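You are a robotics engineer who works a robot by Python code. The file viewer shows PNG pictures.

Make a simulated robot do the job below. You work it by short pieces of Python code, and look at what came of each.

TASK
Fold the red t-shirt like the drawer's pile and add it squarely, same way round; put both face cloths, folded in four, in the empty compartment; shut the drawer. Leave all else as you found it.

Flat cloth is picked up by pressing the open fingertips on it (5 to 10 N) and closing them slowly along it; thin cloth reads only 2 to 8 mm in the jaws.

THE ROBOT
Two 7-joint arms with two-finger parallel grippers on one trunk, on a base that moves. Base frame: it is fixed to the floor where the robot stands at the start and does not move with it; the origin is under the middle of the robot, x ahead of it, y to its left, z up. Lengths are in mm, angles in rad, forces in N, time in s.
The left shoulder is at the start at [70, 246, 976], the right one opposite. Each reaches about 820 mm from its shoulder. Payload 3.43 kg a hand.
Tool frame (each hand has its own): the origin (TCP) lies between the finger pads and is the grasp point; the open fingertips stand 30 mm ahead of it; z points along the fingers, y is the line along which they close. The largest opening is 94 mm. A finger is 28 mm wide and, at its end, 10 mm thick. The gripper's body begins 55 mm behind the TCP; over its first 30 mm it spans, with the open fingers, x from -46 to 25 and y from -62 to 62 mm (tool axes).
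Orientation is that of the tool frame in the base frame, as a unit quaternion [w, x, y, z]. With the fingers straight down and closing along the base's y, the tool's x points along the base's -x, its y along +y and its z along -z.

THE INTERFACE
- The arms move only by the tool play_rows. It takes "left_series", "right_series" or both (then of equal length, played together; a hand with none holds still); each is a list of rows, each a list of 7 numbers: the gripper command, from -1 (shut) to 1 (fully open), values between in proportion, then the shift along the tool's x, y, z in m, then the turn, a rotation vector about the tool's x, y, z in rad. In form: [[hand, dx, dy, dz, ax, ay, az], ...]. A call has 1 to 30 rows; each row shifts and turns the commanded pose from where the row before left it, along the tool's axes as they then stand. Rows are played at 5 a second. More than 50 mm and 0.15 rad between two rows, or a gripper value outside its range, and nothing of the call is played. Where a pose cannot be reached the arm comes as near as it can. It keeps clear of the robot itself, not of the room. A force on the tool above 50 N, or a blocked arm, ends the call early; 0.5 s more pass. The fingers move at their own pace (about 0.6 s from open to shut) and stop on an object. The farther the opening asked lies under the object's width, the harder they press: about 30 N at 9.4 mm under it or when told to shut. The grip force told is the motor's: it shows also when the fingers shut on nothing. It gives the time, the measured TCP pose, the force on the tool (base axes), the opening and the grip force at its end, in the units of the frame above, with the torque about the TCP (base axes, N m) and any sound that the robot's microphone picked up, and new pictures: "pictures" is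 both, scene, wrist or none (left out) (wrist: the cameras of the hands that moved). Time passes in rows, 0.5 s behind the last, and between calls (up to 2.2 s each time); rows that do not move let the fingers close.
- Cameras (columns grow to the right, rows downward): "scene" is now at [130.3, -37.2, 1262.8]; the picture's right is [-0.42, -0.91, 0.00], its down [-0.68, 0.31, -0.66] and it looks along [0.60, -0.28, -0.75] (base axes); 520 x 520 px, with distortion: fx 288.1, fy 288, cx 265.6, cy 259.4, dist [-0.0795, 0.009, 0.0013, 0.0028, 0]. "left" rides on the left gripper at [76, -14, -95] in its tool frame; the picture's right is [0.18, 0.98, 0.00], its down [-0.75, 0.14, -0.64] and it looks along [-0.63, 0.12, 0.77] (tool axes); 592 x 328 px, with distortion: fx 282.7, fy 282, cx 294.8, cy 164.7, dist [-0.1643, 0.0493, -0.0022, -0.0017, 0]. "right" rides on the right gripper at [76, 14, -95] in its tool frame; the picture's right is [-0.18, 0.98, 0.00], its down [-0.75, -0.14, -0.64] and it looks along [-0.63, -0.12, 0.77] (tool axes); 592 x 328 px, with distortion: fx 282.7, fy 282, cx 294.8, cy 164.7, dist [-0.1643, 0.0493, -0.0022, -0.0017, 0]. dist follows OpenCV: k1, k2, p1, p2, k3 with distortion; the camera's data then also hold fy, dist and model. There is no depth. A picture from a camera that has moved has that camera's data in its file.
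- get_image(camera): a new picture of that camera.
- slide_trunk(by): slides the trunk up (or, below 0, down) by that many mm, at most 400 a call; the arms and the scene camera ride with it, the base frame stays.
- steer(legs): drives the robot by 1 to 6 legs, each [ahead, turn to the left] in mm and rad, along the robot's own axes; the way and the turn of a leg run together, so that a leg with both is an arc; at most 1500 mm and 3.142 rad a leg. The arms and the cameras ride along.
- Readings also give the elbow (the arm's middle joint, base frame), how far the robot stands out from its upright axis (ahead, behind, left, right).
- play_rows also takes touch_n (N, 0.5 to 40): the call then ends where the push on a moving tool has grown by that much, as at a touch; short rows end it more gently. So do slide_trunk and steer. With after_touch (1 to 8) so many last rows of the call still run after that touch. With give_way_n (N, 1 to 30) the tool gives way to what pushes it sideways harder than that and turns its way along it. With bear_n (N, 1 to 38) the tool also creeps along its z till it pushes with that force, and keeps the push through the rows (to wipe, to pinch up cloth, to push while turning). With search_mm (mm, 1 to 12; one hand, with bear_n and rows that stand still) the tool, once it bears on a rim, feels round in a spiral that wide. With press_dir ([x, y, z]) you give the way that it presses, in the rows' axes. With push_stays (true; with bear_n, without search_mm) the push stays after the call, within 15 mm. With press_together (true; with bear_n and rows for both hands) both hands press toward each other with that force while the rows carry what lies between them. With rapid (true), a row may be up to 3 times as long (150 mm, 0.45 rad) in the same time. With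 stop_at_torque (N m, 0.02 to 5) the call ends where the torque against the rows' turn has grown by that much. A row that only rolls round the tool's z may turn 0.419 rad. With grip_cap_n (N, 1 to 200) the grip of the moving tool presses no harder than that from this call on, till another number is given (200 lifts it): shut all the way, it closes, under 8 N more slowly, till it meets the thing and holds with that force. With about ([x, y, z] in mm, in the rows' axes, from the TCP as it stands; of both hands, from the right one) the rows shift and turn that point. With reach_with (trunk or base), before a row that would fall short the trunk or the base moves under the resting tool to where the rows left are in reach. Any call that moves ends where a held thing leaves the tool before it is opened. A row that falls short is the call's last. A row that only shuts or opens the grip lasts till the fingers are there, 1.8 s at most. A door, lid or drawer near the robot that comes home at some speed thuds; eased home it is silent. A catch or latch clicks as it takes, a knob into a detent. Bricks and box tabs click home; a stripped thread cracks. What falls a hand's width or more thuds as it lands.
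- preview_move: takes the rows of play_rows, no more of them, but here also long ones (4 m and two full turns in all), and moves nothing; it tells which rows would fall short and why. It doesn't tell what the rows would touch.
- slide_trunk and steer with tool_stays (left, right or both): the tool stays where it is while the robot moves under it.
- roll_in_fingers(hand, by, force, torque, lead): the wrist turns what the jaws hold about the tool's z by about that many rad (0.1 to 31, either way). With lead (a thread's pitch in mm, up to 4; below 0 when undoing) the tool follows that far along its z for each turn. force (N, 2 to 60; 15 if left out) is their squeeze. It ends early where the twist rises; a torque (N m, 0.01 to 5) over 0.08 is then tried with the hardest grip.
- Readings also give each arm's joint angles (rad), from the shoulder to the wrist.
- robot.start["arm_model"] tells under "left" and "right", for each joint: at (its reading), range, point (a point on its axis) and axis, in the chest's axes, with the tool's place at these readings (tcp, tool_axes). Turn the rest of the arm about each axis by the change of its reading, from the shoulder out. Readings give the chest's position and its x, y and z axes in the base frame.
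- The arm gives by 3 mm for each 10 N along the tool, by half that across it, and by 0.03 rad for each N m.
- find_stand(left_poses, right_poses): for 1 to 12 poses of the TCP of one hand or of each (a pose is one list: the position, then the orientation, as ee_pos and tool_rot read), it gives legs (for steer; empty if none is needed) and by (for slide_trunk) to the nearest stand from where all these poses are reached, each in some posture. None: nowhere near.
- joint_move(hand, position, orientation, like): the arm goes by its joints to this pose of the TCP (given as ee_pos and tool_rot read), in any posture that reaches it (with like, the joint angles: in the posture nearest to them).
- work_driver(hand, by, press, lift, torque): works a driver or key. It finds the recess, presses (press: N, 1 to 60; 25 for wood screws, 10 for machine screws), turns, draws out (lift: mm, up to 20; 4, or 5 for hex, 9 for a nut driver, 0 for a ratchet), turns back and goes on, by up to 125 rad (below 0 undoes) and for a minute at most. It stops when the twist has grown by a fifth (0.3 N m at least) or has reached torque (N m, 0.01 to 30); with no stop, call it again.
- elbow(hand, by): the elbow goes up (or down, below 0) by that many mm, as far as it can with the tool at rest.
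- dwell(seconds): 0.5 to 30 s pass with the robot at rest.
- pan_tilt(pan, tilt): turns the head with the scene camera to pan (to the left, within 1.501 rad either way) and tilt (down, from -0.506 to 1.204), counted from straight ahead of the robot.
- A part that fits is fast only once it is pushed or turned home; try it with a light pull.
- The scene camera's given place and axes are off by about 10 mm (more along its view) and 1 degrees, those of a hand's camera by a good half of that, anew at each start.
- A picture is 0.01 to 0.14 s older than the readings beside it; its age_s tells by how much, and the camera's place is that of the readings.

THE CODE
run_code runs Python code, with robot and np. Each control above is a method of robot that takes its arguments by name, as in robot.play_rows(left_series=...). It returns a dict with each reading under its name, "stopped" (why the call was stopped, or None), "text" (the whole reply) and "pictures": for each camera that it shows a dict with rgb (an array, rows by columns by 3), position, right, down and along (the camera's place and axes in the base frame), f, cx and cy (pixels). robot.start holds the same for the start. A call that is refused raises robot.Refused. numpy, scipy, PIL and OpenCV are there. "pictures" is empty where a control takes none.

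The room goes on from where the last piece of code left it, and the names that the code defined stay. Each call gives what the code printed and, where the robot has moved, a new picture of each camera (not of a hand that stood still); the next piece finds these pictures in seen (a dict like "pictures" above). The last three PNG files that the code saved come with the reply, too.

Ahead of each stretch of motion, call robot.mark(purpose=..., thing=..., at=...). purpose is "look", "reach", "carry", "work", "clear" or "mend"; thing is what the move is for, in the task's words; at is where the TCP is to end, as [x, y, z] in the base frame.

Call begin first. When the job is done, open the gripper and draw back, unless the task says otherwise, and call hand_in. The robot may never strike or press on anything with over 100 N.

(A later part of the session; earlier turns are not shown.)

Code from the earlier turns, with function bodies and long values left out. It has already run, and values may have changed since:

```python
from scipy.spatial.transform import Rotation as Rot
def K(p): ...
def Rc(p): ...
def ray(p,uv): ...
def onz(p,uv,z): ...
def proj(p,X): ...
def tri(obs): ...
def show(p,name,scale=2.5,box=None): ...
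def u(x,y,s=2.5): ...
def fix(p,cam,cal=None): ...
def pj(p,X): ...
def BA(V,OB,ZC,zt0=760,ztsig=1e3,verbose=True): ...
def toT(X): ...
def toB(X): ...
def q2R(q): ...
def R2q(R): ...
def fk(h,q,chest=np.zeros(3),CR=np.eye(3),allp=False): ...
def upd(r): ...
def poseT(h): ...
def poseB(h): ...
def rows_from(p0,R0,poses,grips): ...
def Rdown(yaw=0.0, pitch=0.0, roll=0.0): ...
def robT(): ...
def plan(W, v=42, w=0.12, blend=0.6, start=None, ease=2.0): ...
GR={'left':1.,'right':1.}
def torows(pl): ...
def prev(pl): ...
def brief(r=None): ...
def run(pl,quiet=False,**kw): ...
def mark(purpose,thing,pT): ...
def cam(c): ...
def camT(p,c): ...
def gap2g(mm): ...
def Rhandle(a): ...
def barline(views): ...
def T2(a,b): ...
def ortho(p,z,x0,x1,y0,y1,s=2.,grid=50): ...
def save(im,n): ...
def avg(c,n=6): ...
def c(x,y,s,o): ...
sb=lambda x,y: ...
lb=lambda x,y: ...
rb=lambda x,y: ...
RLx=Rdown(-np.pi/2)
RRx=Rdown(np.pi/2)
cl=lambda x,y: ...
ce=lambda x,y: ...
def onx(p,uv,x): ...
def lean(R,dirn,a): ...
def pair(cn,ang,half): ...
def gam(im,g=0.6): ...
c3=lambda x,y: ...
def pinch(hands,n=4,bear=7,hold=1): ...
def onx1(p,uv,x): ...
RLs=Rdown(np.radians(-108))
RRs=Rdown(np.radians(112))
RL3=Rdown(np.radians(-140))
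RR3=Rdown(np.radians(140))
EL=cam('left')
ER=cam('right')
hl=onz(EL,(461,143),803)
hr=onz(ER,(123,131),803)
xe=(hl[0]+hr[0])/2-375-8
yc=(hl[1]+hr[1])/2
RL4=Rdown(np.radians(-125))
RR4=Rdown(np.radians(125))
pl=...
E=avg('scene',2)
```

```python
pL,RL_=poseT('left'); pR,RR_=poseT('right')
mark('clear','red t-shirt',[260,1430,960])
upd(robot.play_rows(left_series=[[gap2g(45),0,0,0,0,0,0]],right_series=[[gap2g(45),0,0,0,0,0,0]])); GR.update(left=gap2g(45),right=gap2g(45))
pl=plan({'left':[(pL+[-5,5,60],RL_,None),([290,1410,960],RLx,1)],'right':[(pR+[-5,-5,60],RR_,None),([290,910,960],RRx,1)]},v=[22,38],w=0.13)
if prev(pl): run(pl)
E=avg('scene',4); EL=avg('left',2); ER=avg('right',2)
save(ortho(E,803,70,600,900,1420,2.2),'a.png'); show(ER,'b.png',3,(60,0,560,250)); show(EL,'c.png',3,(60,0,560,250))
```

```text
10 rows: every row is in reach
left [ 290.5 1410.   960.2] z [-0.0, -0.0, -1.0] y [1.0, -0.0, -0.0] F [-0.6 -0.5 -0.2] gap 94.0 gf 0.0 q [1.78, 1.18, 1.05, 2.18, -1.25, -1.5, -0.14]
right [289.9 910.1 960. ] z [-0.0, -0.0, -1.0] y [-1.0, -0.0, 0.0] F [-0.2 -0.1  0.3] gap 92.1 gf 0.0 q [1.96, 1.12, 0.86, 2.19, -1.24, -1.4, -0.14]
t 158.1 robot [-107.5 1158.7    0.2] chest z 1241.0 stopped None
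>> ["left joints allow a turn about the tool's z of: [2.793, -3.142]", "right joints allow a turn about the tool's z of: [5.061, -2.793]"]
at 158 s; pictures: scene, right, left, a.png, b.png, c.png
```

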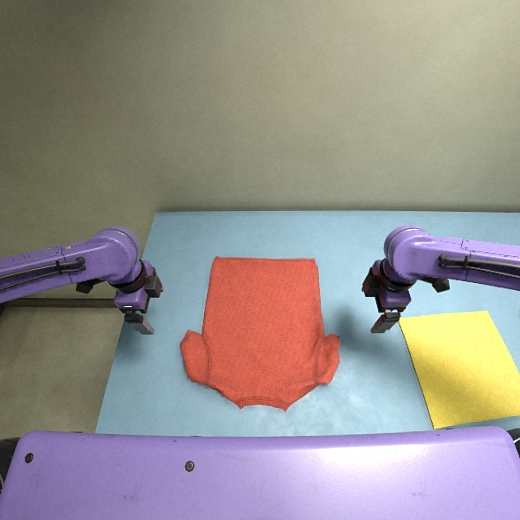

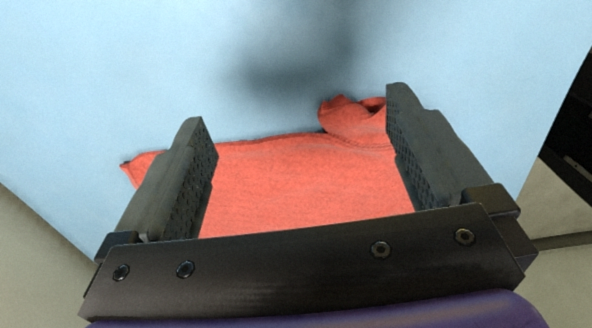

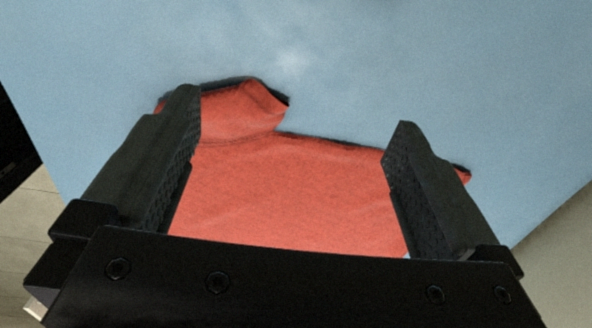

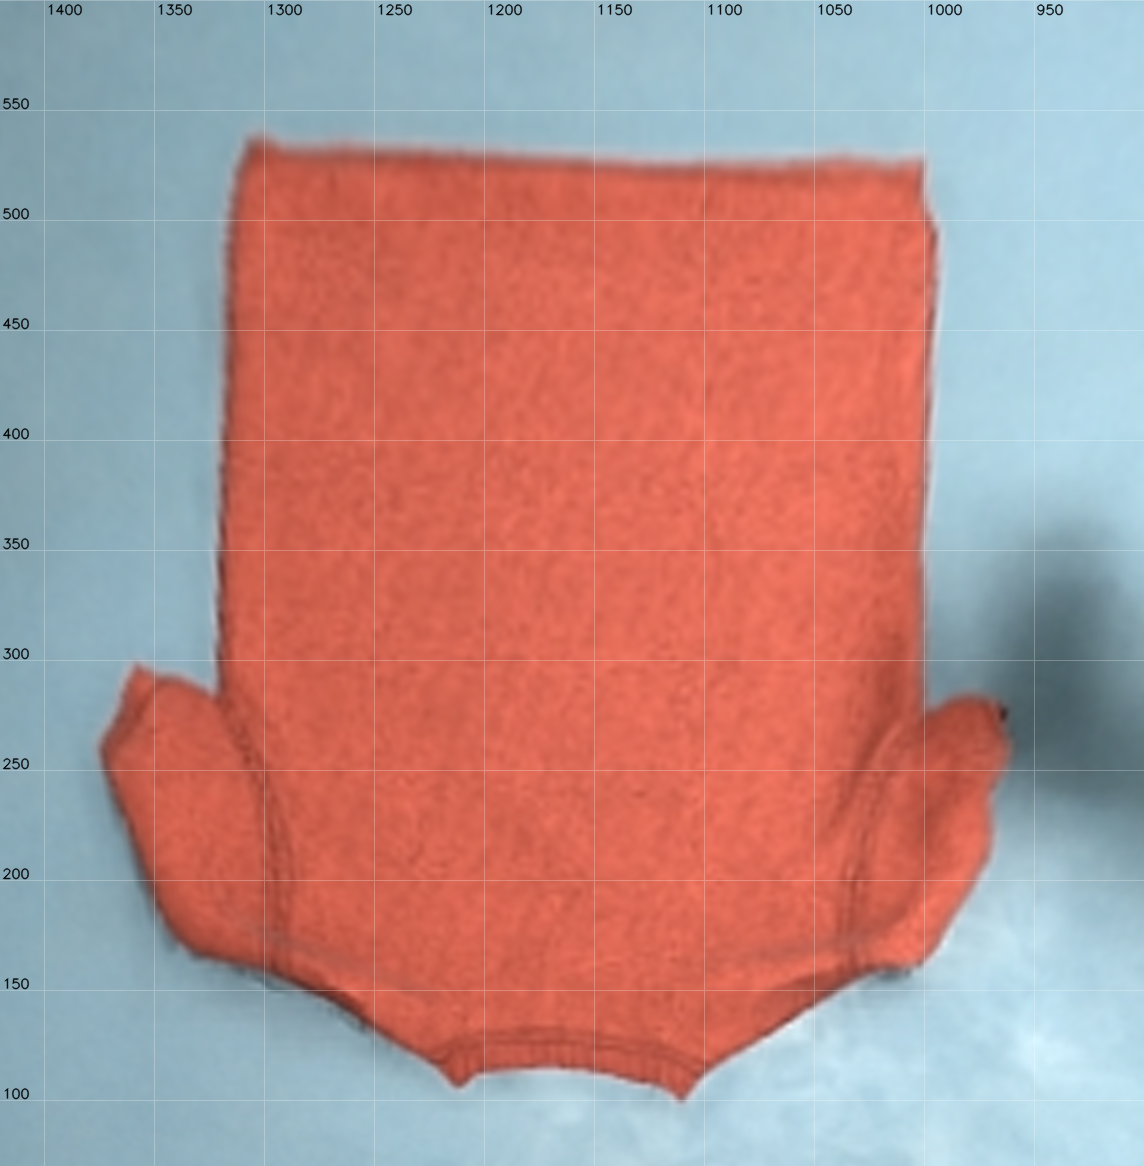

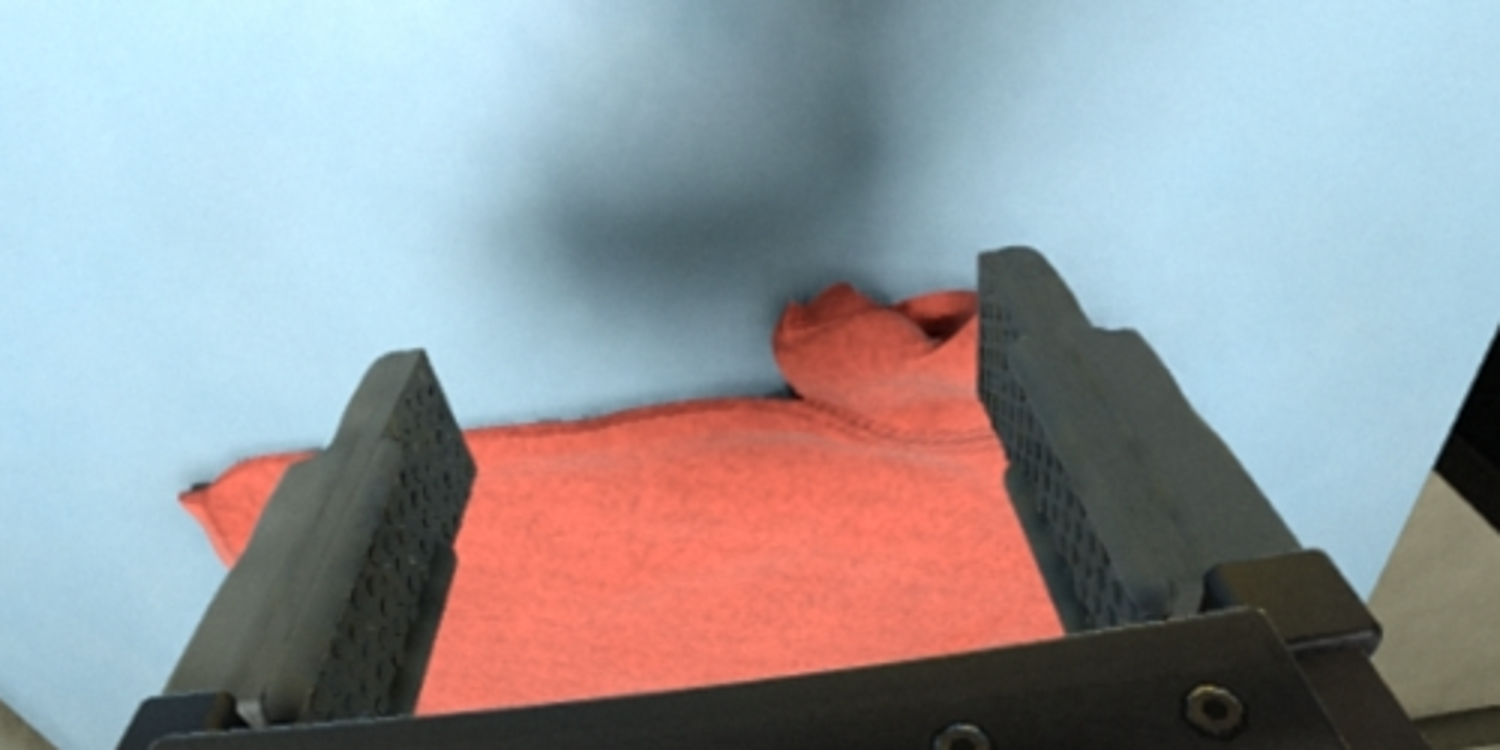

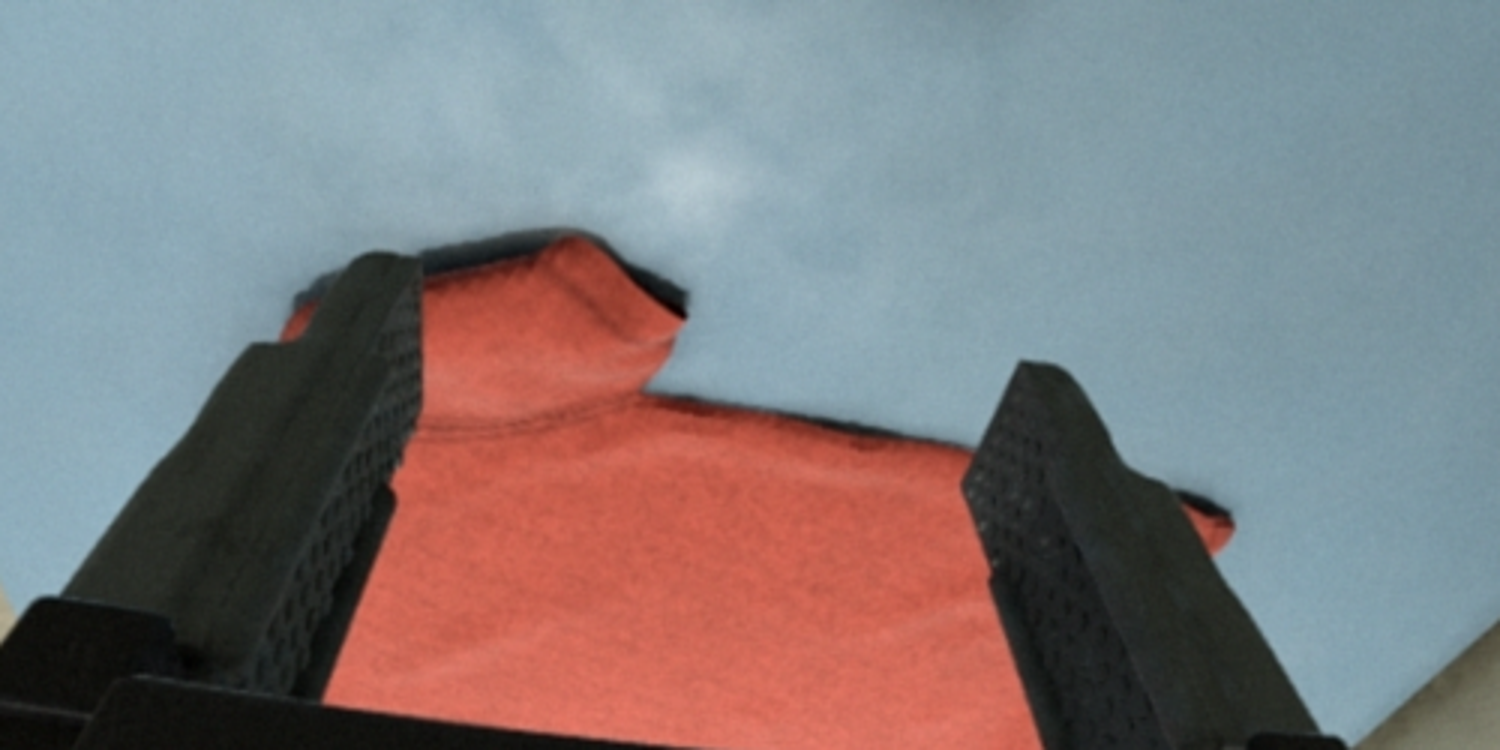

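```python
def Rfold(yaw,pitch,roll):  # degrees; pitch: fingers toward +X; roll: fingers toward +Y; closing axis about along Y for yaw 0
    return Rot.from_euler('x',np.radians(roll)).as_matrix()@Rot.from_euler('y',-np.radians(pitch)).as_matrix()@Rdown(np.radians(yaw))
def tip2tcp(F,R): return np.array(F,float)-30*R[:,2]
def tipT(h):
    p,R=poseT(h); return p+30*R[:,2]
def arc(F0,F1,hgt,Rf,n=6,g=-1):
    F0=np.array(F0,float);F1=np.array(F1,float); o=[]
    for k in range(1,n+1):
        a=np.pi*k/n; s=(1-np.cos(a))/2; F=F0+(F1-F0)*s+[0,0,hgt*np.sin(a)]; R=Rf(k/n); o.append((tip2tcp(F,R),R,g))
    return o
RfR=lambda s:Rfold(0,20+6*s,8-43*s); RfL=lambda s:Rfold(0,0,6-44*s)
FR=np.array([505,1005,813.]); FL=np.array([212,982,817.]); gR_,gL_=gap2g(36),gap2g(46)
app={'right':[(tip2tcp([430,960,920],Rfold(45,10,4)),Rfold(45,10,4),gR_),(tip2tcp(FR+[0,0,45],RfR(0)),RfR(0),gR_),(tip2tcp(FR,RfR(0)),RfR(0),gR_)],
     'left':[(tip2tcp([250,1190,910],Rfold(-45,0,3)),Rfold(-45,0,3),gL_),(tip2tcp(FL+[0,0,45],RfL(0)),RfL(0),gL_),(tip2tcp(FL,RfL(0)),RfL(0),gL_)]}
ok=prev(plan({'right':app['right']+arc([505,1020,807],[505,1107,823],34,RfR),'left':app['left']+arc([212,1003,807],[212,1138,825],55,RfL)},v=40))
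if ok:
    mark('reach','red t-shirt',app['right'][-1][0])
    run(plan(app,v=[40,38,16]),quiet=True)
    r=upd(robot.play_rows(left_series=[[gL_,0,0,0,0,0,0]]*5,right_series=[[gR_,0,0,0,0,0,0]]*5,bear_n=7)); brief(r); print(tipT('left'),tipT('right'))
```

```text
24 rows: every row is in reach
left [212.1 979.3 834.2] z [0.01, 0.11, -0.99] y [-0.0, 0.99, 0.11] F [-0.5  0.1  0.6] gap 46.6 gf 0.0 q [1.26, -0.39, 1.15, 1.16, -1.27, -1.55, 2.09]
right [ 497.7 1000.7  836.2] z [0.34, 0.13, -0.93] y [0.0, 0.99, 0.14] F [-2.4 -1.   5.5] gap 36.0 gf 0.1 q [1.53, 0.48, 0.92, 1.33, -1.54, -0.69, 1.24]
t 164.1 robot [-107.5 1158.7    0.2] chest z 1241.7 stopped None
>> ['left_mean force: [-0.2, -0.04, 0.09]', 'right_mean force: [-1.4, 0.19, 3.05]', "left joints allow a turn about the tool's z of: [5.061, 0.0]", "right joints allow a turn about the tool's z of: [1.745, -4.189]"]
[212.3 982.6 804.4] [ 507.9 1004.6  808.3]
at 164 s; pictures: scene, right, left
```

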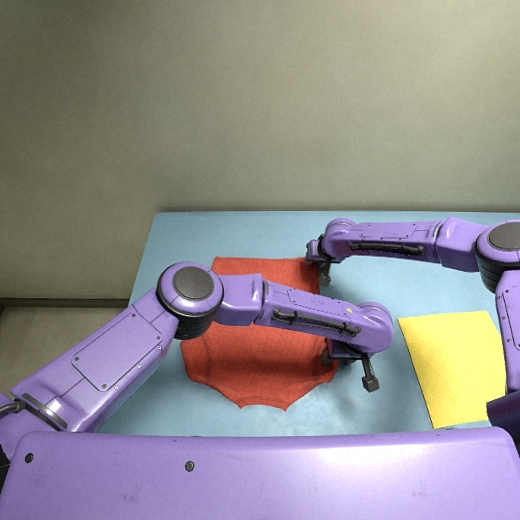

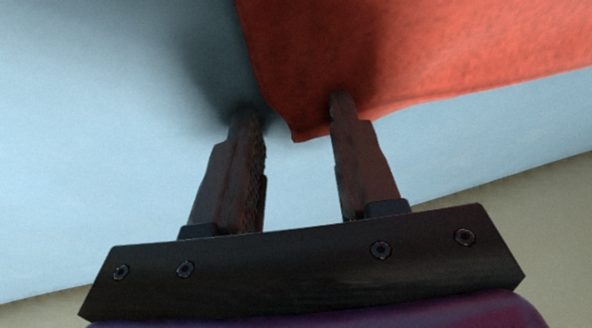

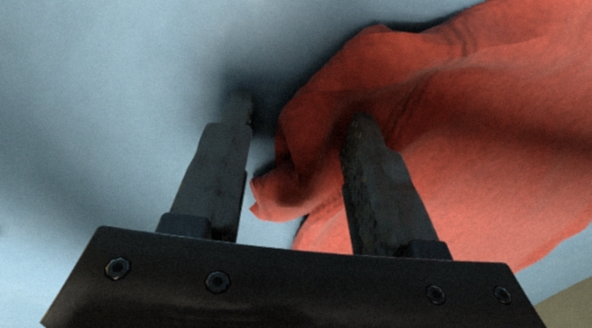

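```python
def pinch2(dirs,n=7,bear=7,hold=3,frac=1.):
    # dirs: hand -> horizontal unit vector (table frame) toward the finger that is to stay put
    kw={}
    for h,d in dirs.items():
        g0=GR[h]; gap=(g0+1)*47; R=poseT(h)[1]; st=(R.T@(np.array(d,float)*frac*(gap-5)/2/n/1000)).tolist()
        kw[h+'_series']=[[g0,0,0,0,0,0,0]]*hold+[[g0-(g0+1)*k/n]+st+[0,0,0] for k in range(1,n+1)]+[[-1,0,0,0,0,0,0]]*2; kw[h+'_series'][hold+n-1][0]=-1; GR[h]=-1
    r=upd(robot.play_rows(bear_n=bear,**kw)); brief(r); print('tips',{h:tipT(h) for h in dirs}); return r
pinch2({'left':[0,1,0],'right':[0,1,0]})
```

```text
left [212.  998.8 833.5] z [0.0, 0.11, -0.99] y [-0.0, 0.99, 0.11] F [-0.5 -1.6  6.8] gap 4.5 gf 24.3 q [1.3, -0.33, 1.13, 1.26, -1.27, -1.51, 2.11]
right [ 499.  1017.7  834.3] z [0.34, 0.13, -0.93] y [0.0, 0.99, 0.14] F [ 0.4 -1.7  6. ] gap 2.7 gf 29.7 q [1.53, 0.43, 0.91, 1.31, -1.54, -0.69, 1.28]
t 167.1 robot [-107.5 1158.7    0.2] chest z 1241.8 stopped None
>> ['left_mean force: [-1.32, -0.91, 6.07]', 'right_mean force: [-1.87, -1.5, 5.5]', "left joints allow a turn about the tool's z of: [5.061, -0.873]", "right joints allow a turn about the tool's z of: [1.745, -4.189]"]
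tips {'left': array([ 212.1, 1002. ,  803.7]), 'right': array([ 509.4, 1021.7,  806.4])}
at 167 s; pictures: scene, right, left
```

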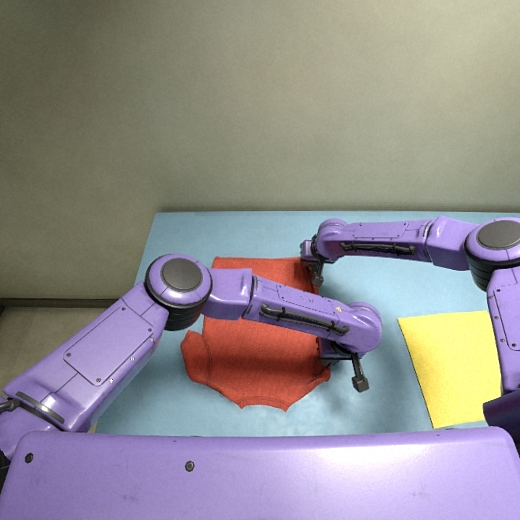

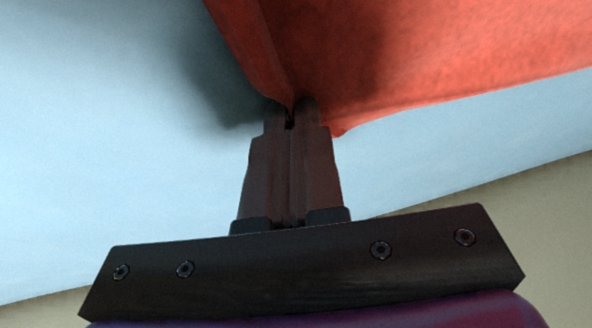

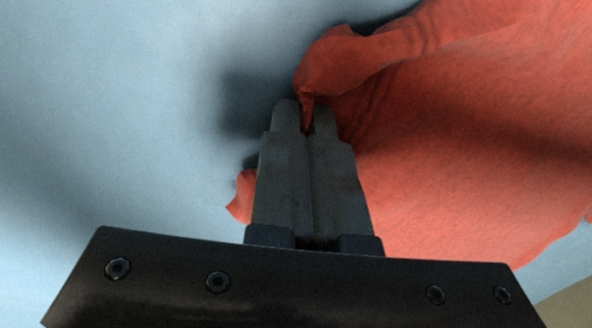

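```python
W={'right':arc(tipT('right'),[508,1112,823],36,RfR),'left':arc(tipT('left'),[212,1140,826],55,RfL)}
pl=plan(W,v=16,w=0.1,blend=0.4)
mark('work','red t-shirt',W['left'][-1][0])
if prev(pl): run(pl)
E=avg('scene',3); save(ortho(E,806,70,600,900,1420,2.0),'a.png')
```

```text
16 rows: every row is in reach
left [ 213.5 1160.3  846.7] z [-0.0, -0.62, -0.79] y [0.0, 0.79, -0.62] F [-0.4 -0.3  1. ] gap 4.1 gf 22.9 q [1.18, 0.73, 1.18, 2.06, -1.95, -0.59, 1.6]
right [ 494.9 1126.7  842. ] z [0.43, -0.52, -0.74] y [0.0, 0.82, -0.57] F [ 0.8 -0.5  1.8] gap 2.6 gf 29.9 q [1.37, -0.31, 0.71, 0.69, -1.36, -1.48, 1.57]
t 170.7 robot [-107.5 1158.7    0.2] chest z 1242.1 stopped None
>> ["left joints allow a turn about the tool's z of: [5.585, -1.571]", "right joints allow a turn about the tool's z of: [1.396, -4.538]"]
at 171 s; pictures: scene, right, left, a.png
```

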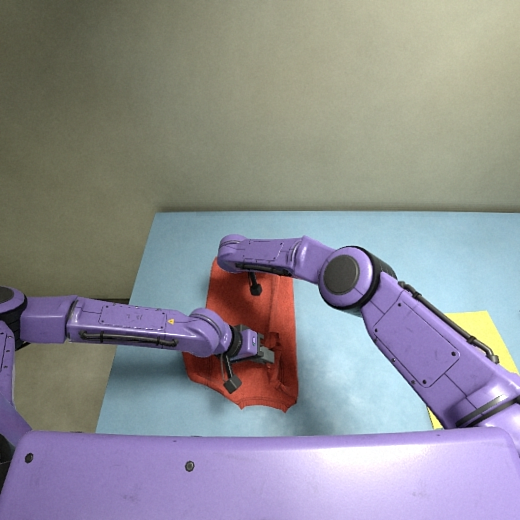

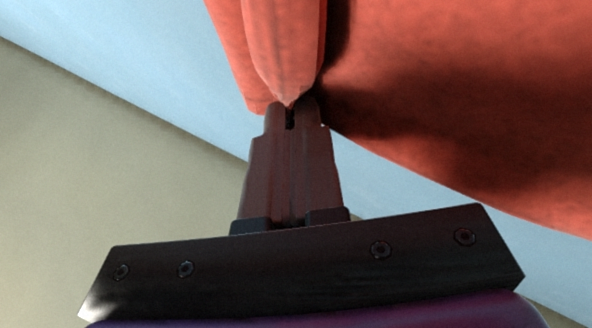

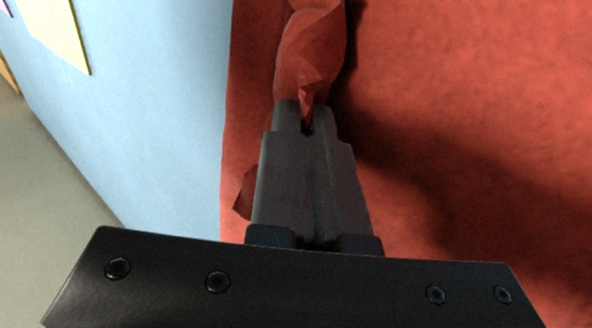

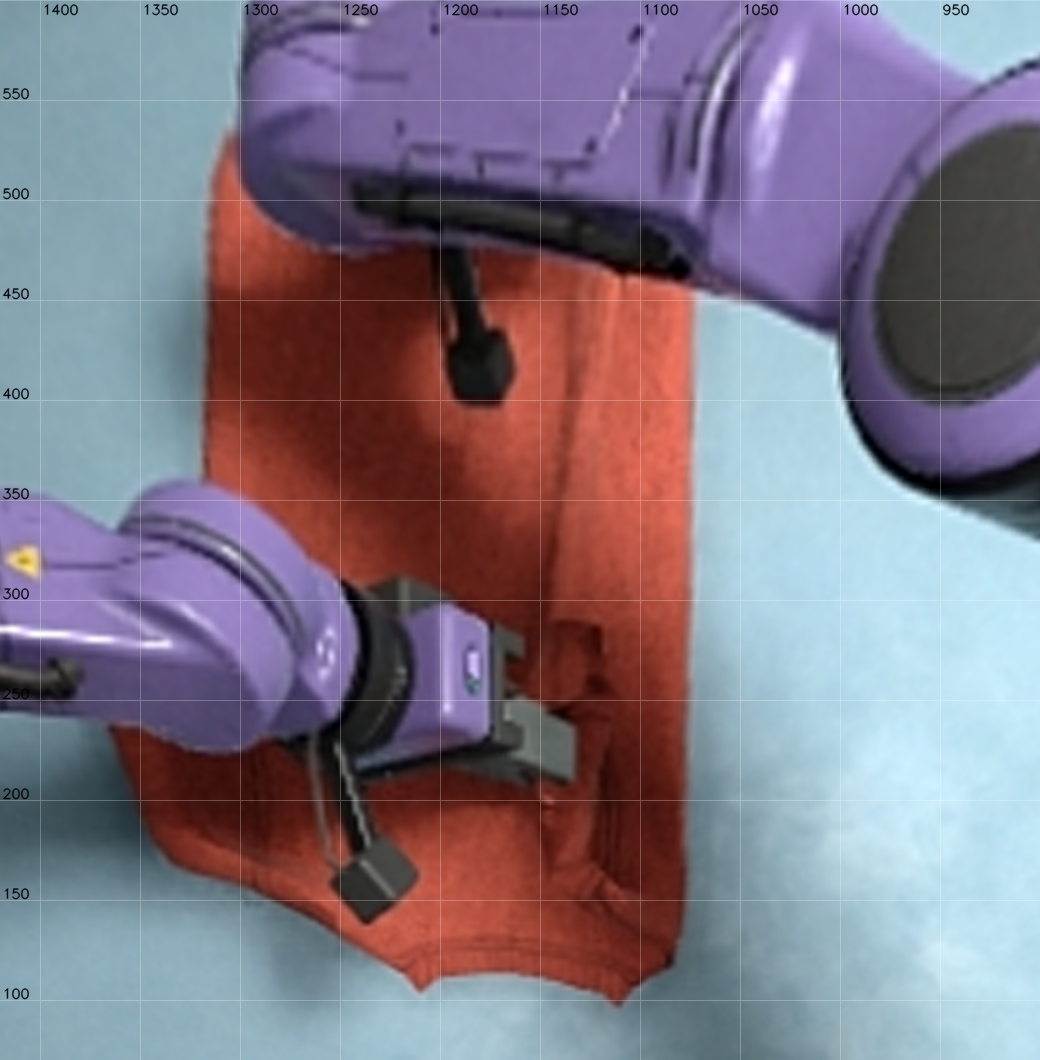

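```python
pL,RL_=poseT('left'); pR,RR_=poseT('right')
mark('clear','red t-shirt',[470,1330,930])
upd(robot.play_rows(left_series=[[gap2g(24),0,0,0,0,0,0]],right_series=[[gap2g(20),0,0,0,0,0,0]])); GR.update(left=gap2g(24),right=gap2g(20))
RfL2=lambda s:Rfold(0,20+6*s,-8+43*s); RfR2=lambda s:Rfold(0,0,-6+44*s)
pl=plan({'left':[(pL+[0,40,40],RL_,None),([380,1390,950],Rfold(-40,10,-10),gap2g(60))],'right':[(pR+[-15,35,42],RR_,None),([300,985,960],Rfold(45,0,0),gap2g(80))]},v=[18,36],w=0.12)
if prev(pl): run(pl)
E=avg('scene',4); EL=avg('left',2); ER=avg('right',2)
save(ortho(E,806,70,600,950,1420,2.2),'a.png'); show(ER,'b.png',3,(60,0,560,250))
```

```text
14 rows: every row is in reach
left [ 379.6 1389.6  950.3] z [0.17, -0.17, -0.97] y [0.64, 0.77, -0.02] F [-0.5 -0.4 -0.4] gap 59.1 gf 0.0 q [1.69, 1.07, 1.12, 1.95, -1.36, -1.16, 0.52]
right [300.4 985.5 961. ] z [-0.0, 0.0, -1.0] y [-0.71, 0.7, 0.0] F [ 0.1 -0.4  0.2] gap 78.8 gf 0.1 q [1.93, 0.83, 0.9, 2.12, -1.2, -1.3, 0.79]
t 174.8 robot [-107.5 1158.7    0.2] chest z 1241.7 stopped None
>> ["left joints allow a turn about the tool's z of: [3.491, -2.443]", "right joints allow a turn about the tool's z of: [3.665, -3.84]"]
at 175 s; pictures: scene, right, left, a.png, b.png
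```

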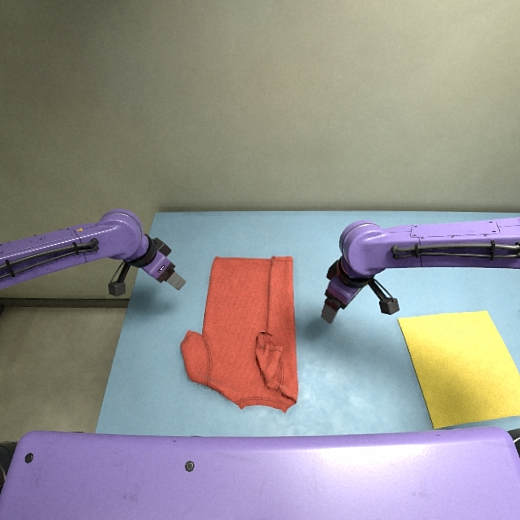

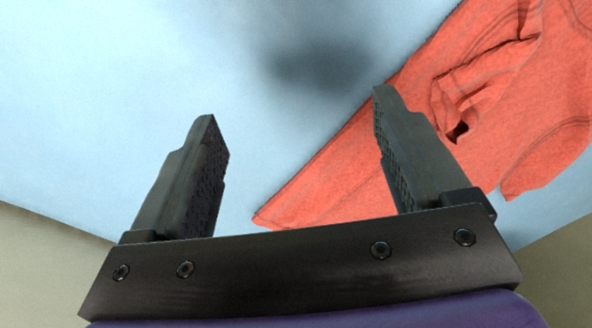

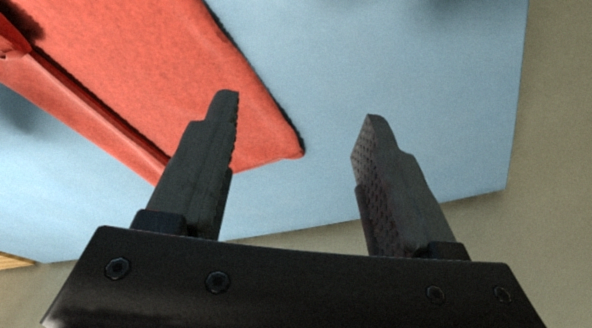

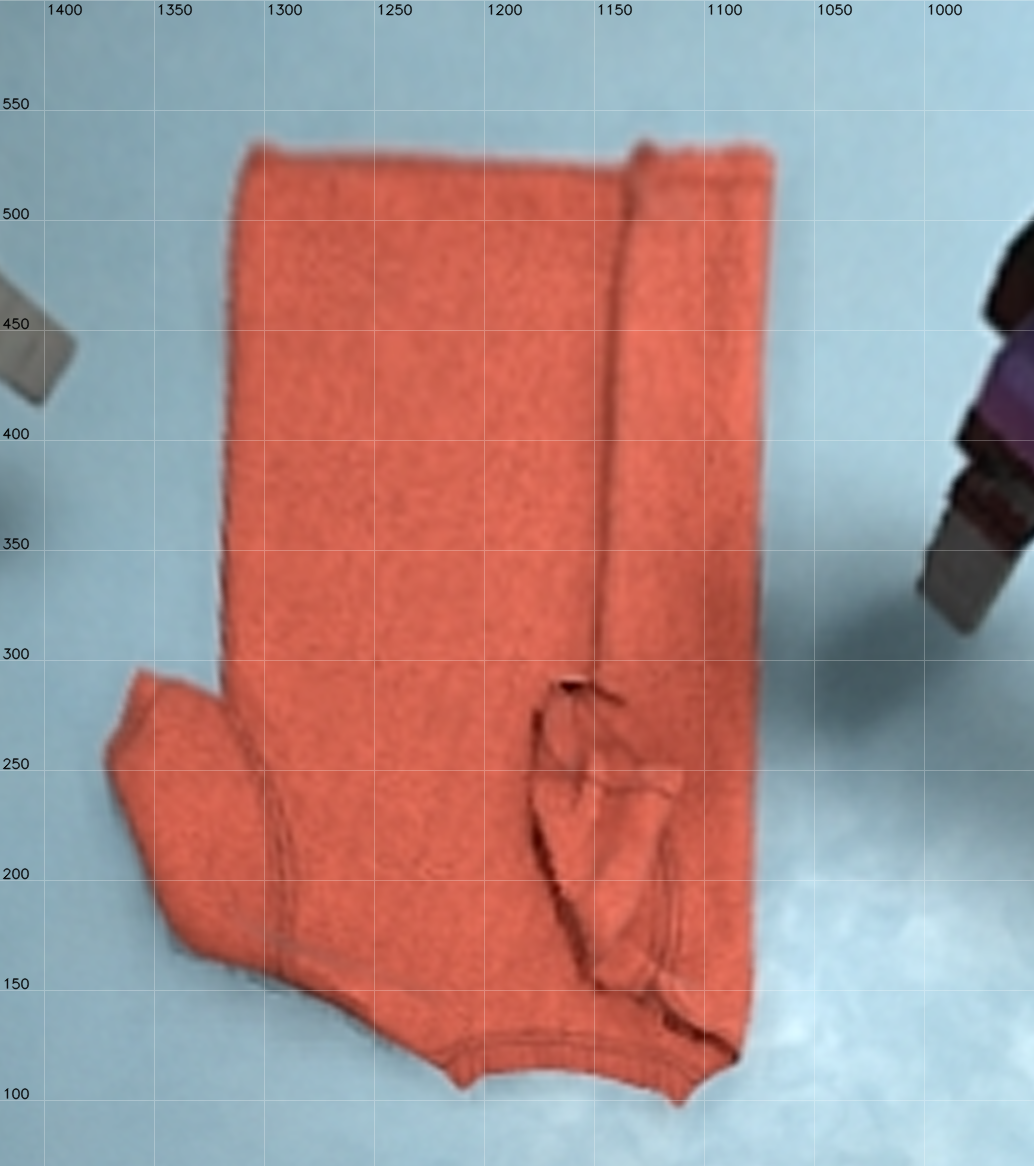

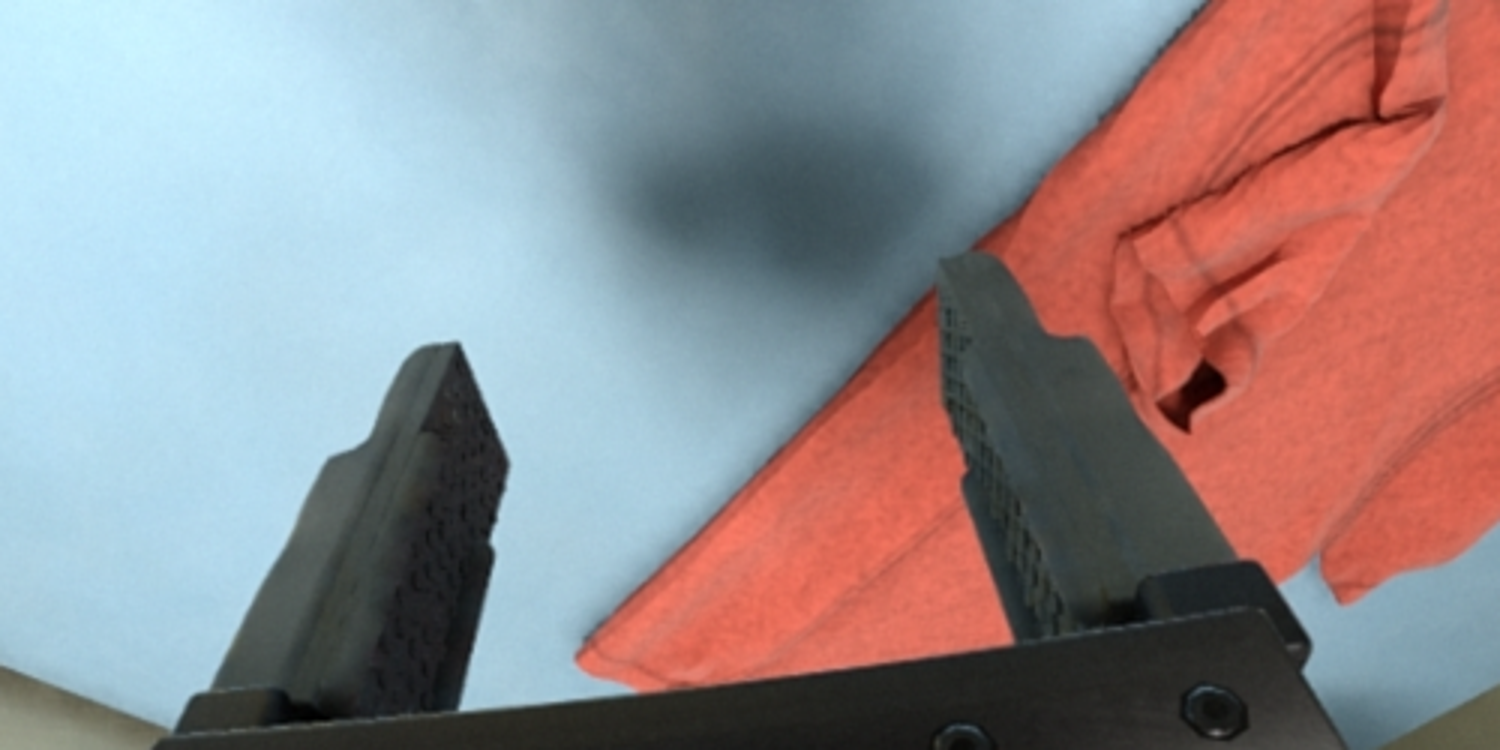

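```python
show(ER,'a.png',8,(410,0,560,170)); show(E,'b.png',12,(235,315,315,415))
c4=lambda x,y:c(x,y,3,(60,0))
def fromortho(p,X,Y,z): return proj(p,[X,Y,z])
print(tri([(ER,c4(1118,238)),(E,fromortho(E,252,1110,806))]))
print(tri([(ER,c4(1443,98)),(E,fromortho(E,151,1148,806))]))
print(tri([(ER,c4(1190,432)),(E,fromortho(E,291,1160,806))]))
```

```text
(array([ 248.6, 1109.7,  811.2]), [array([-0.6,  1.7]), array([0.3, 0.7])])
(array([ 152.5, 1150.2,  816.5]), [array([ 2.2, -5. ]), array([-0.9, -1.6])])
(array([ 274.5, 1159.5,  846.4]), [array([-0.4,  0.7]), array([0.1, 0.3])])
at 175 s; pictures: a.png, b.png
```

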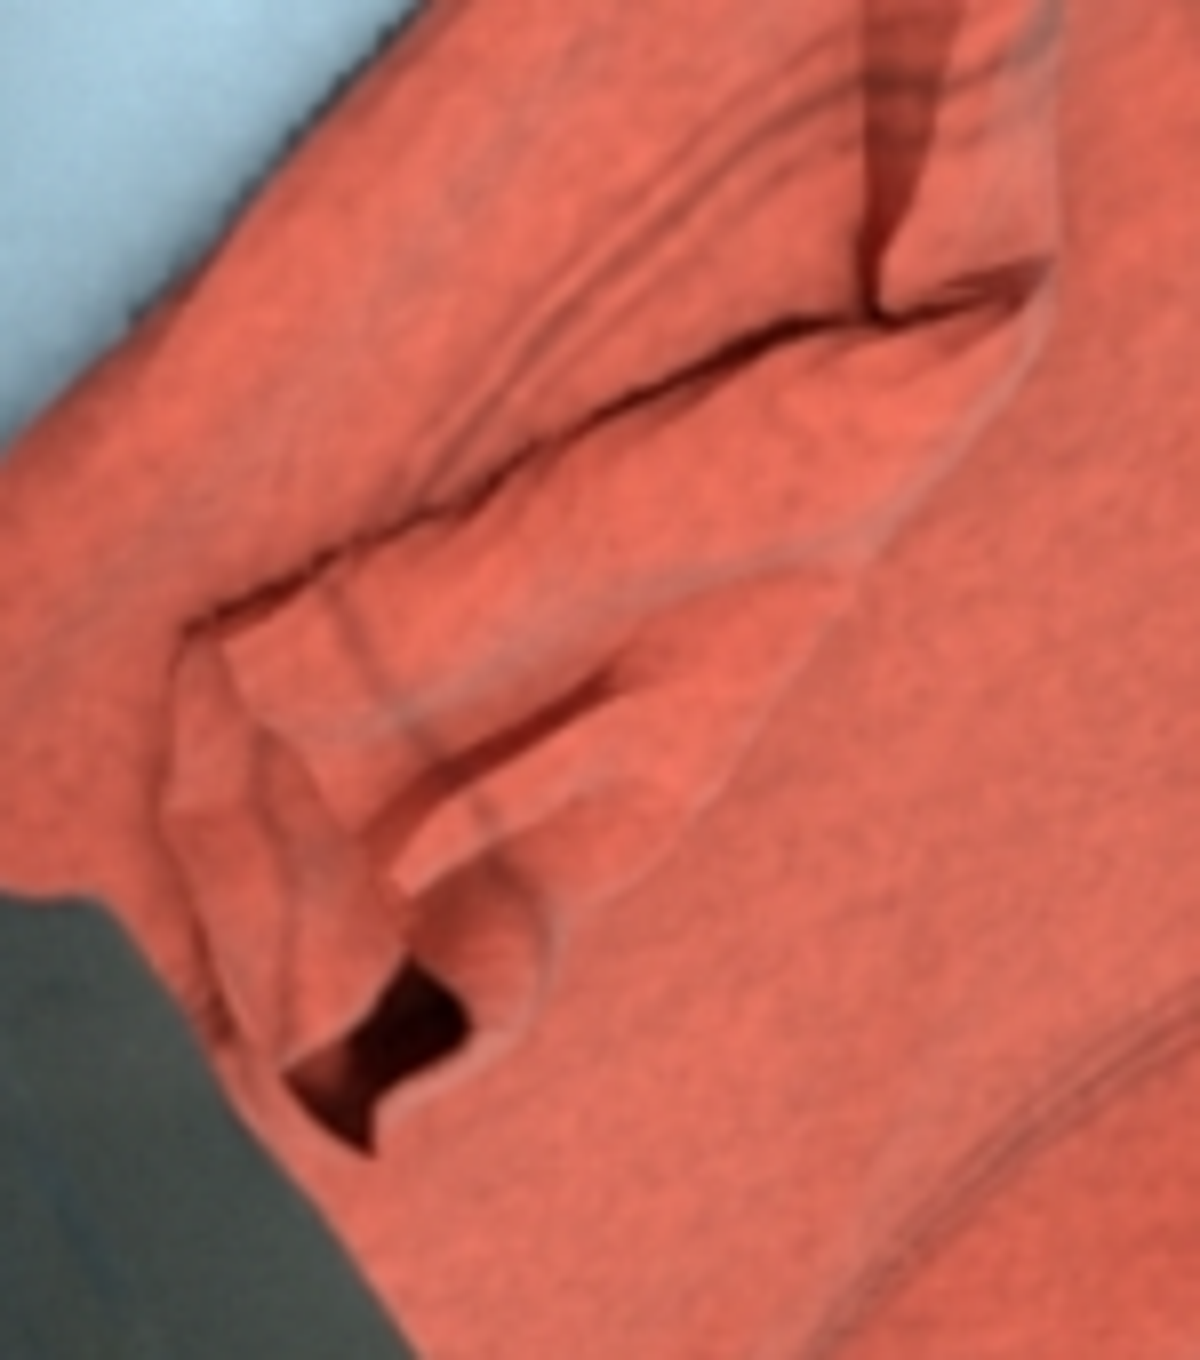

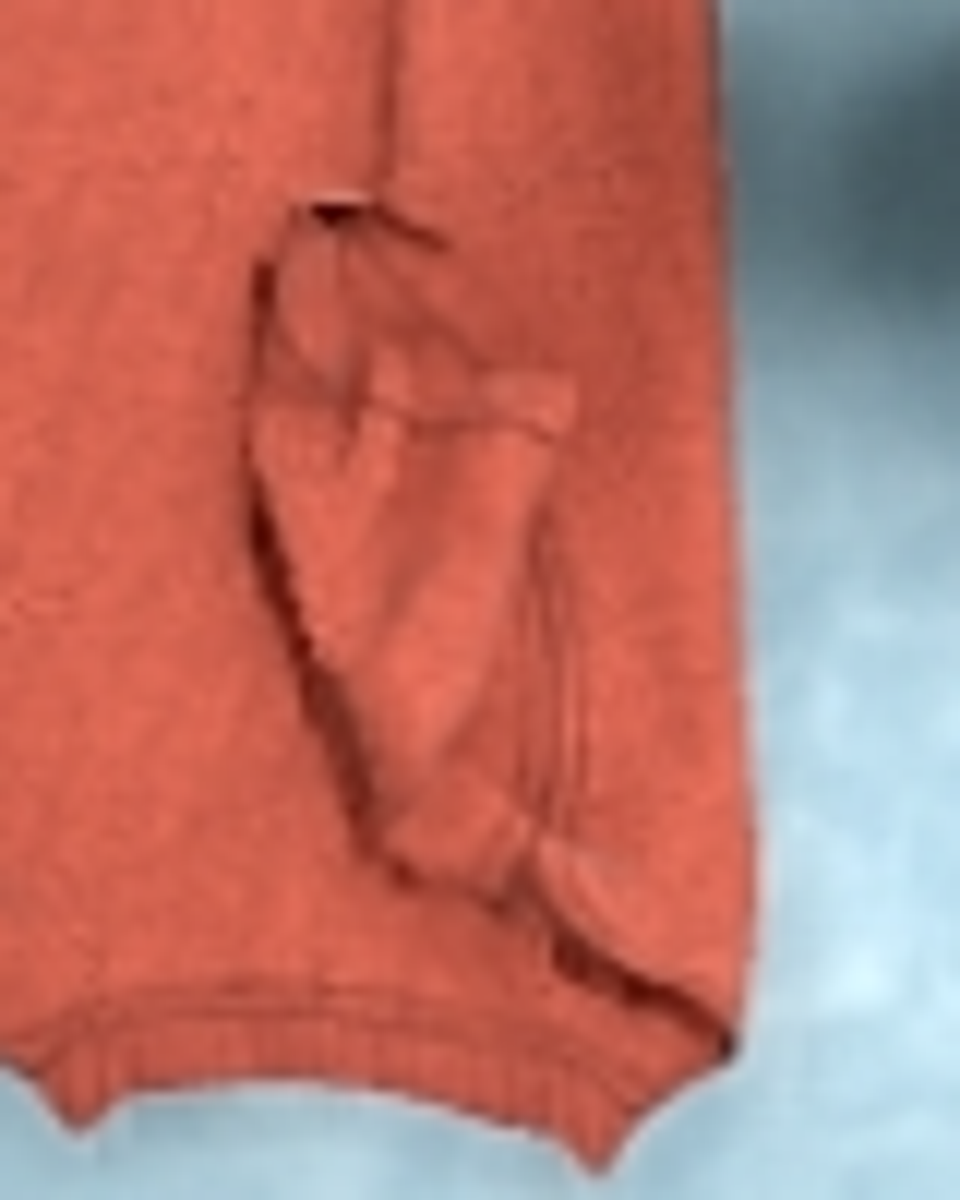

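```python
Rc0=Rfold(12,0,8); g=gap2g(38)
F=np.array([240,1121,812.])
mark('reach','red t-shirt',tip2tcp(F,Rc0))
pl=plan({'right':[(tip2tcp(F+[5,-8,55],Rc0),Rc0,g),(tip2tcp(F,Rc0),Rc0,g)]},v=[32,14])
if prev(pl): run(pl)
ER=avg('right',2); show(ER,'a.png',4,(150,0,450,240))
```

```text
11 rows: every row is in reach
left [ 379.8 1389.5  950.3] z [0.17, -0.17, -0.97] y [0.63, 0.77, -0.02] F [-0.6  0.1 -0.3] gap 59.1 gf 0.2 q [1.66, 1.07, 1.16, 1.95, -1.37, -1.18, 0.53]
right [ 240.7 1115.8  841.6] z [-0.0, 0.13, -0.99] y [-0.2, 0.97, 0.13] F [-0.1 -0.5  0.9] gap 37.7 gf 0.1 q [1.6, 0.39, 0.88, 1.98, -1.61, -0.95, 1.73]
t 177.4 robot [-107.5 1158.7    0.2] chest z 1242.9 stopped None
>> ["right joints allow a turn about the tool's z of: [1.222, -4.712]"]
at 177 s; pictures: scene, right, a.png
```

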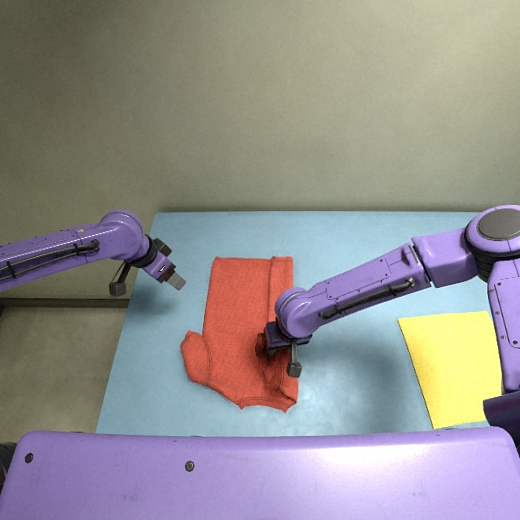

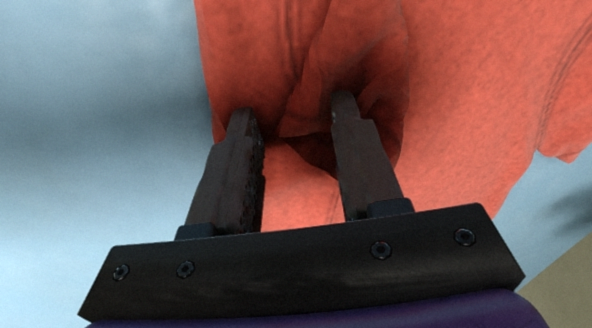

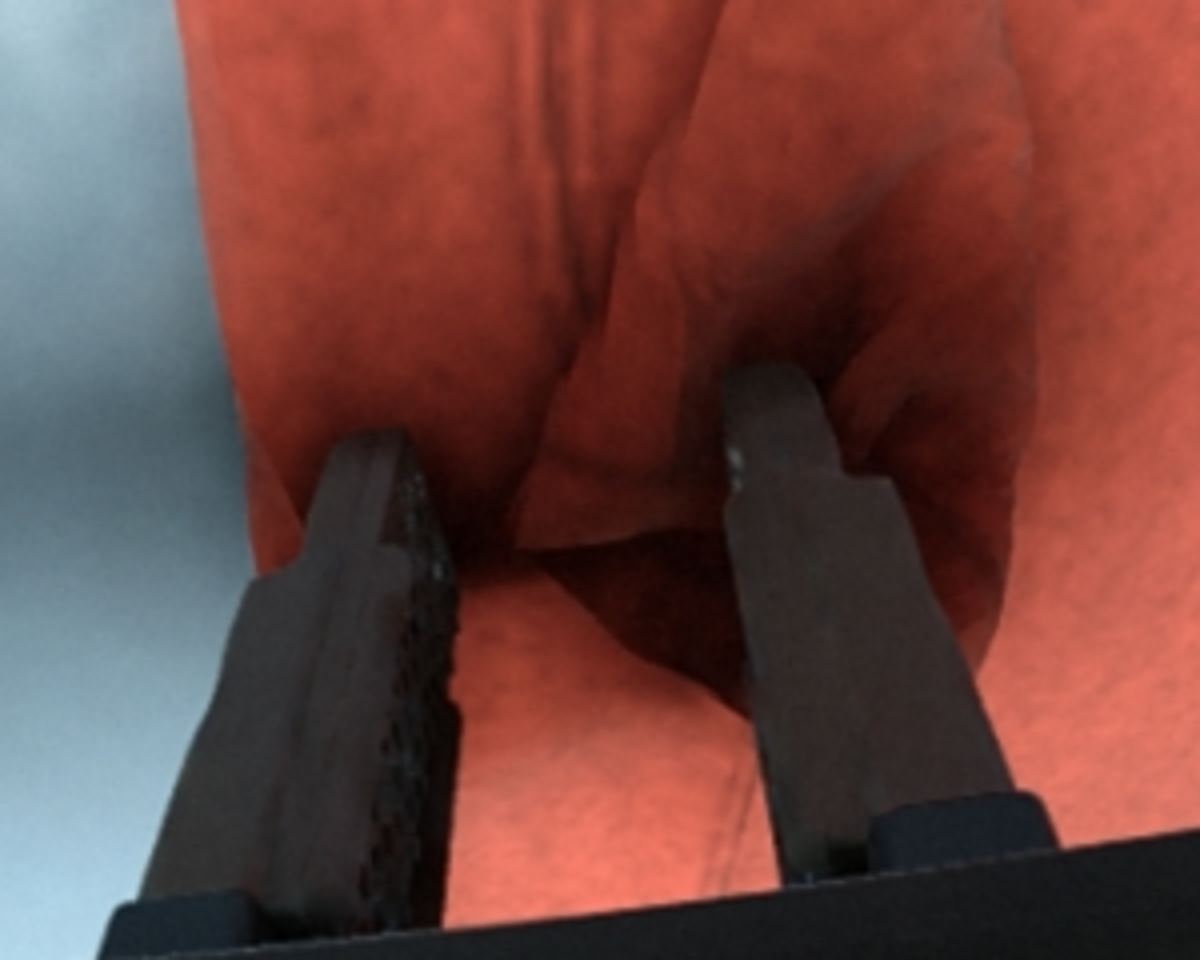

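```python
def close_light(h,d=None,n=6,frac=0.3):
    g0=GR[h]; gap=(g0+1)*47; R=poseT(h)[1]; d=R[:,1]*[1,1,0] if d is None else np.array(d,float); st=(R.T@(d*frac*(gap-5)/2/n/1000)).tolist()
    rows=[[g0-(g0+1)*k/n]+st+[0,0,0] for k in range(1,n+1)]; rows[-1][0]=-1; GR[h]=-1
    r=upd(robot.play_rows(**{h+'_series':rows+[[-1,0,0,0,0,0,0]]})); brief(r)
close_light('right',frac=0.4)
Rc=lambda s:Rfold(12+10*s,0,8-43*s)
A=arc(tipT('right'),[212,1215,824],42,Rc)
mark('work','red t-shirt',A[-1][0])
run(plan({'right':A[:3]},v=16,w=0.1,blend=0.4))
E=avg('scene',2); show(E,'a.png',7,(200,280,340,420))
```

```text
left [ 379.8 1389.3  950.4] z [0.17, -0.17, -0.97] y [0.63, 0.77, -0.02] F [-0.2 -0.1 -0.1] gap 59.1 gf 0.1 q [1.66, 1.07, 1.16, 1.95, -1.37, -1.18, 0.53]
right [ 238.9 1122.2  841.4] z [-0.0, 0.13, -0.99] y [-0.2, 0.97, 0.13] F [ 0.  -0.7  0. ] gap 3.0 gf 24.2 q [1.6, 0.37, 0.89, 1.97, -1.61, -0.95, 1.74]
t 179.0 robot [-107.4 1158.8    0.2] chest z 1242.9 stopped None
>> ["right joints allow a turn about the tool's z of: [1.222, -4.712]"]
left [ 379.7 1389.2  950.4] z [0.17, -0.17, -0.97] y [0.63, 0.77, -0.02] F [-0.6  0.3 -0.1] gap 59.1 gf 0.0 q [1.66, 1.07, 1.16, 1.95, -1.36, -1.18, 0.53]
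right [ 225.6 1177.3  889.4] z [0.0, -0.23, -0.97] y [-0.29, 0.93, -0.23] F [ 0.6 -0.5  0.8] gap 3.0 gf 24.5 q [1.74, -0.05, 0.96, 1.78, -1.08, -1.38, 1.84]
t 180.8 robot [-107.5 1158.7    0.2] chest z 1241.0 stopped None
>> ["right joints allow a turn about the tool's z of: [1.396, -5.061]"]
Traceback (most recent call last):
  File "code9", line 57, in cam
    p=robot.get_image(camera=c)['pictures'][c]; return camT(p,c)
                                                       ~~~~^^^^^
  File "code9", line 59, in camT
    q=fix(p,c); q['raw']=p; q['cam']=c; q['position']=toT(q['position'])
  File "code5", line 5, in fix
    c=(CAL if cal is None else cal)[cam]; R=Rc(p); q=dict(p)
                                            ~~^^^
  File "code52", line 7, in <lambda>
    Rc=lambda s:Rfold(12+10*s,0,8-43*s)
                         ~~^~
TypeError: unsupported operand type(s) for *: 'int' and 'dict'
at 181 s; pictures: scene, right
```

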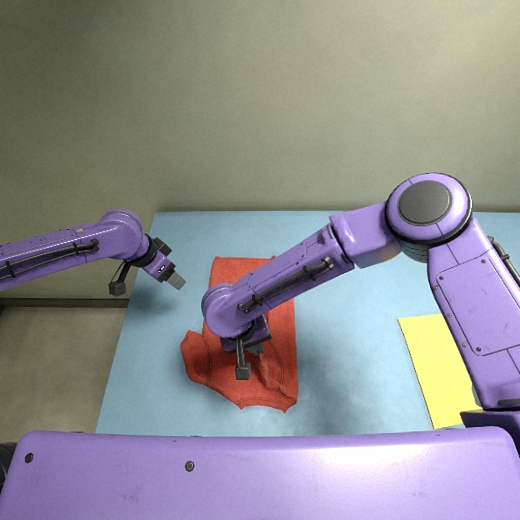

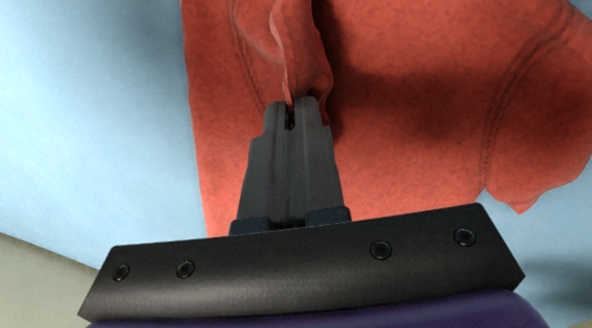

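```python
def Rc(p): return np.array([p['right'],p['down'],p['along']],float).T
mark('work','red t-shirt',A[-1][0])
run(plan({'right':A[3:]},v=16,w=0.1,blend=0.4))
E=avg('scene',2); save(ortho(E,810,70,400,1020,1400,2.6),'a.png')
```

```text
left [ 379.9 1389.2  950.5] z [0.17, -0.17, -0.97] y [0.63, 0.77, -0.02] F [-0.2  0.2 -0.4] gap 59.1 gf 0.0 q [1.66, 1.07, 1.16, 1.95, -1.37, -1.18, 0.53]
right [ 211.6 1232.4  848.8] z [-0.0, -0.57, -0.82] y [-0.38, 0.76, -0.53] F [ 0.4 -0.4  1.6] gap 3.0 gf 23.4 q [1.16, -0.32, 1.2, 1.18, -0.97, -2.32, 2.09]
t 183.6 robot [-107.4 1158.8    0.2] chest z 1241.9 stopped None
>> ["right joints allow a turn about the tool's z of: [1.047, -5.411]"]
at 184 s; pictures: scene, right, a.png
```

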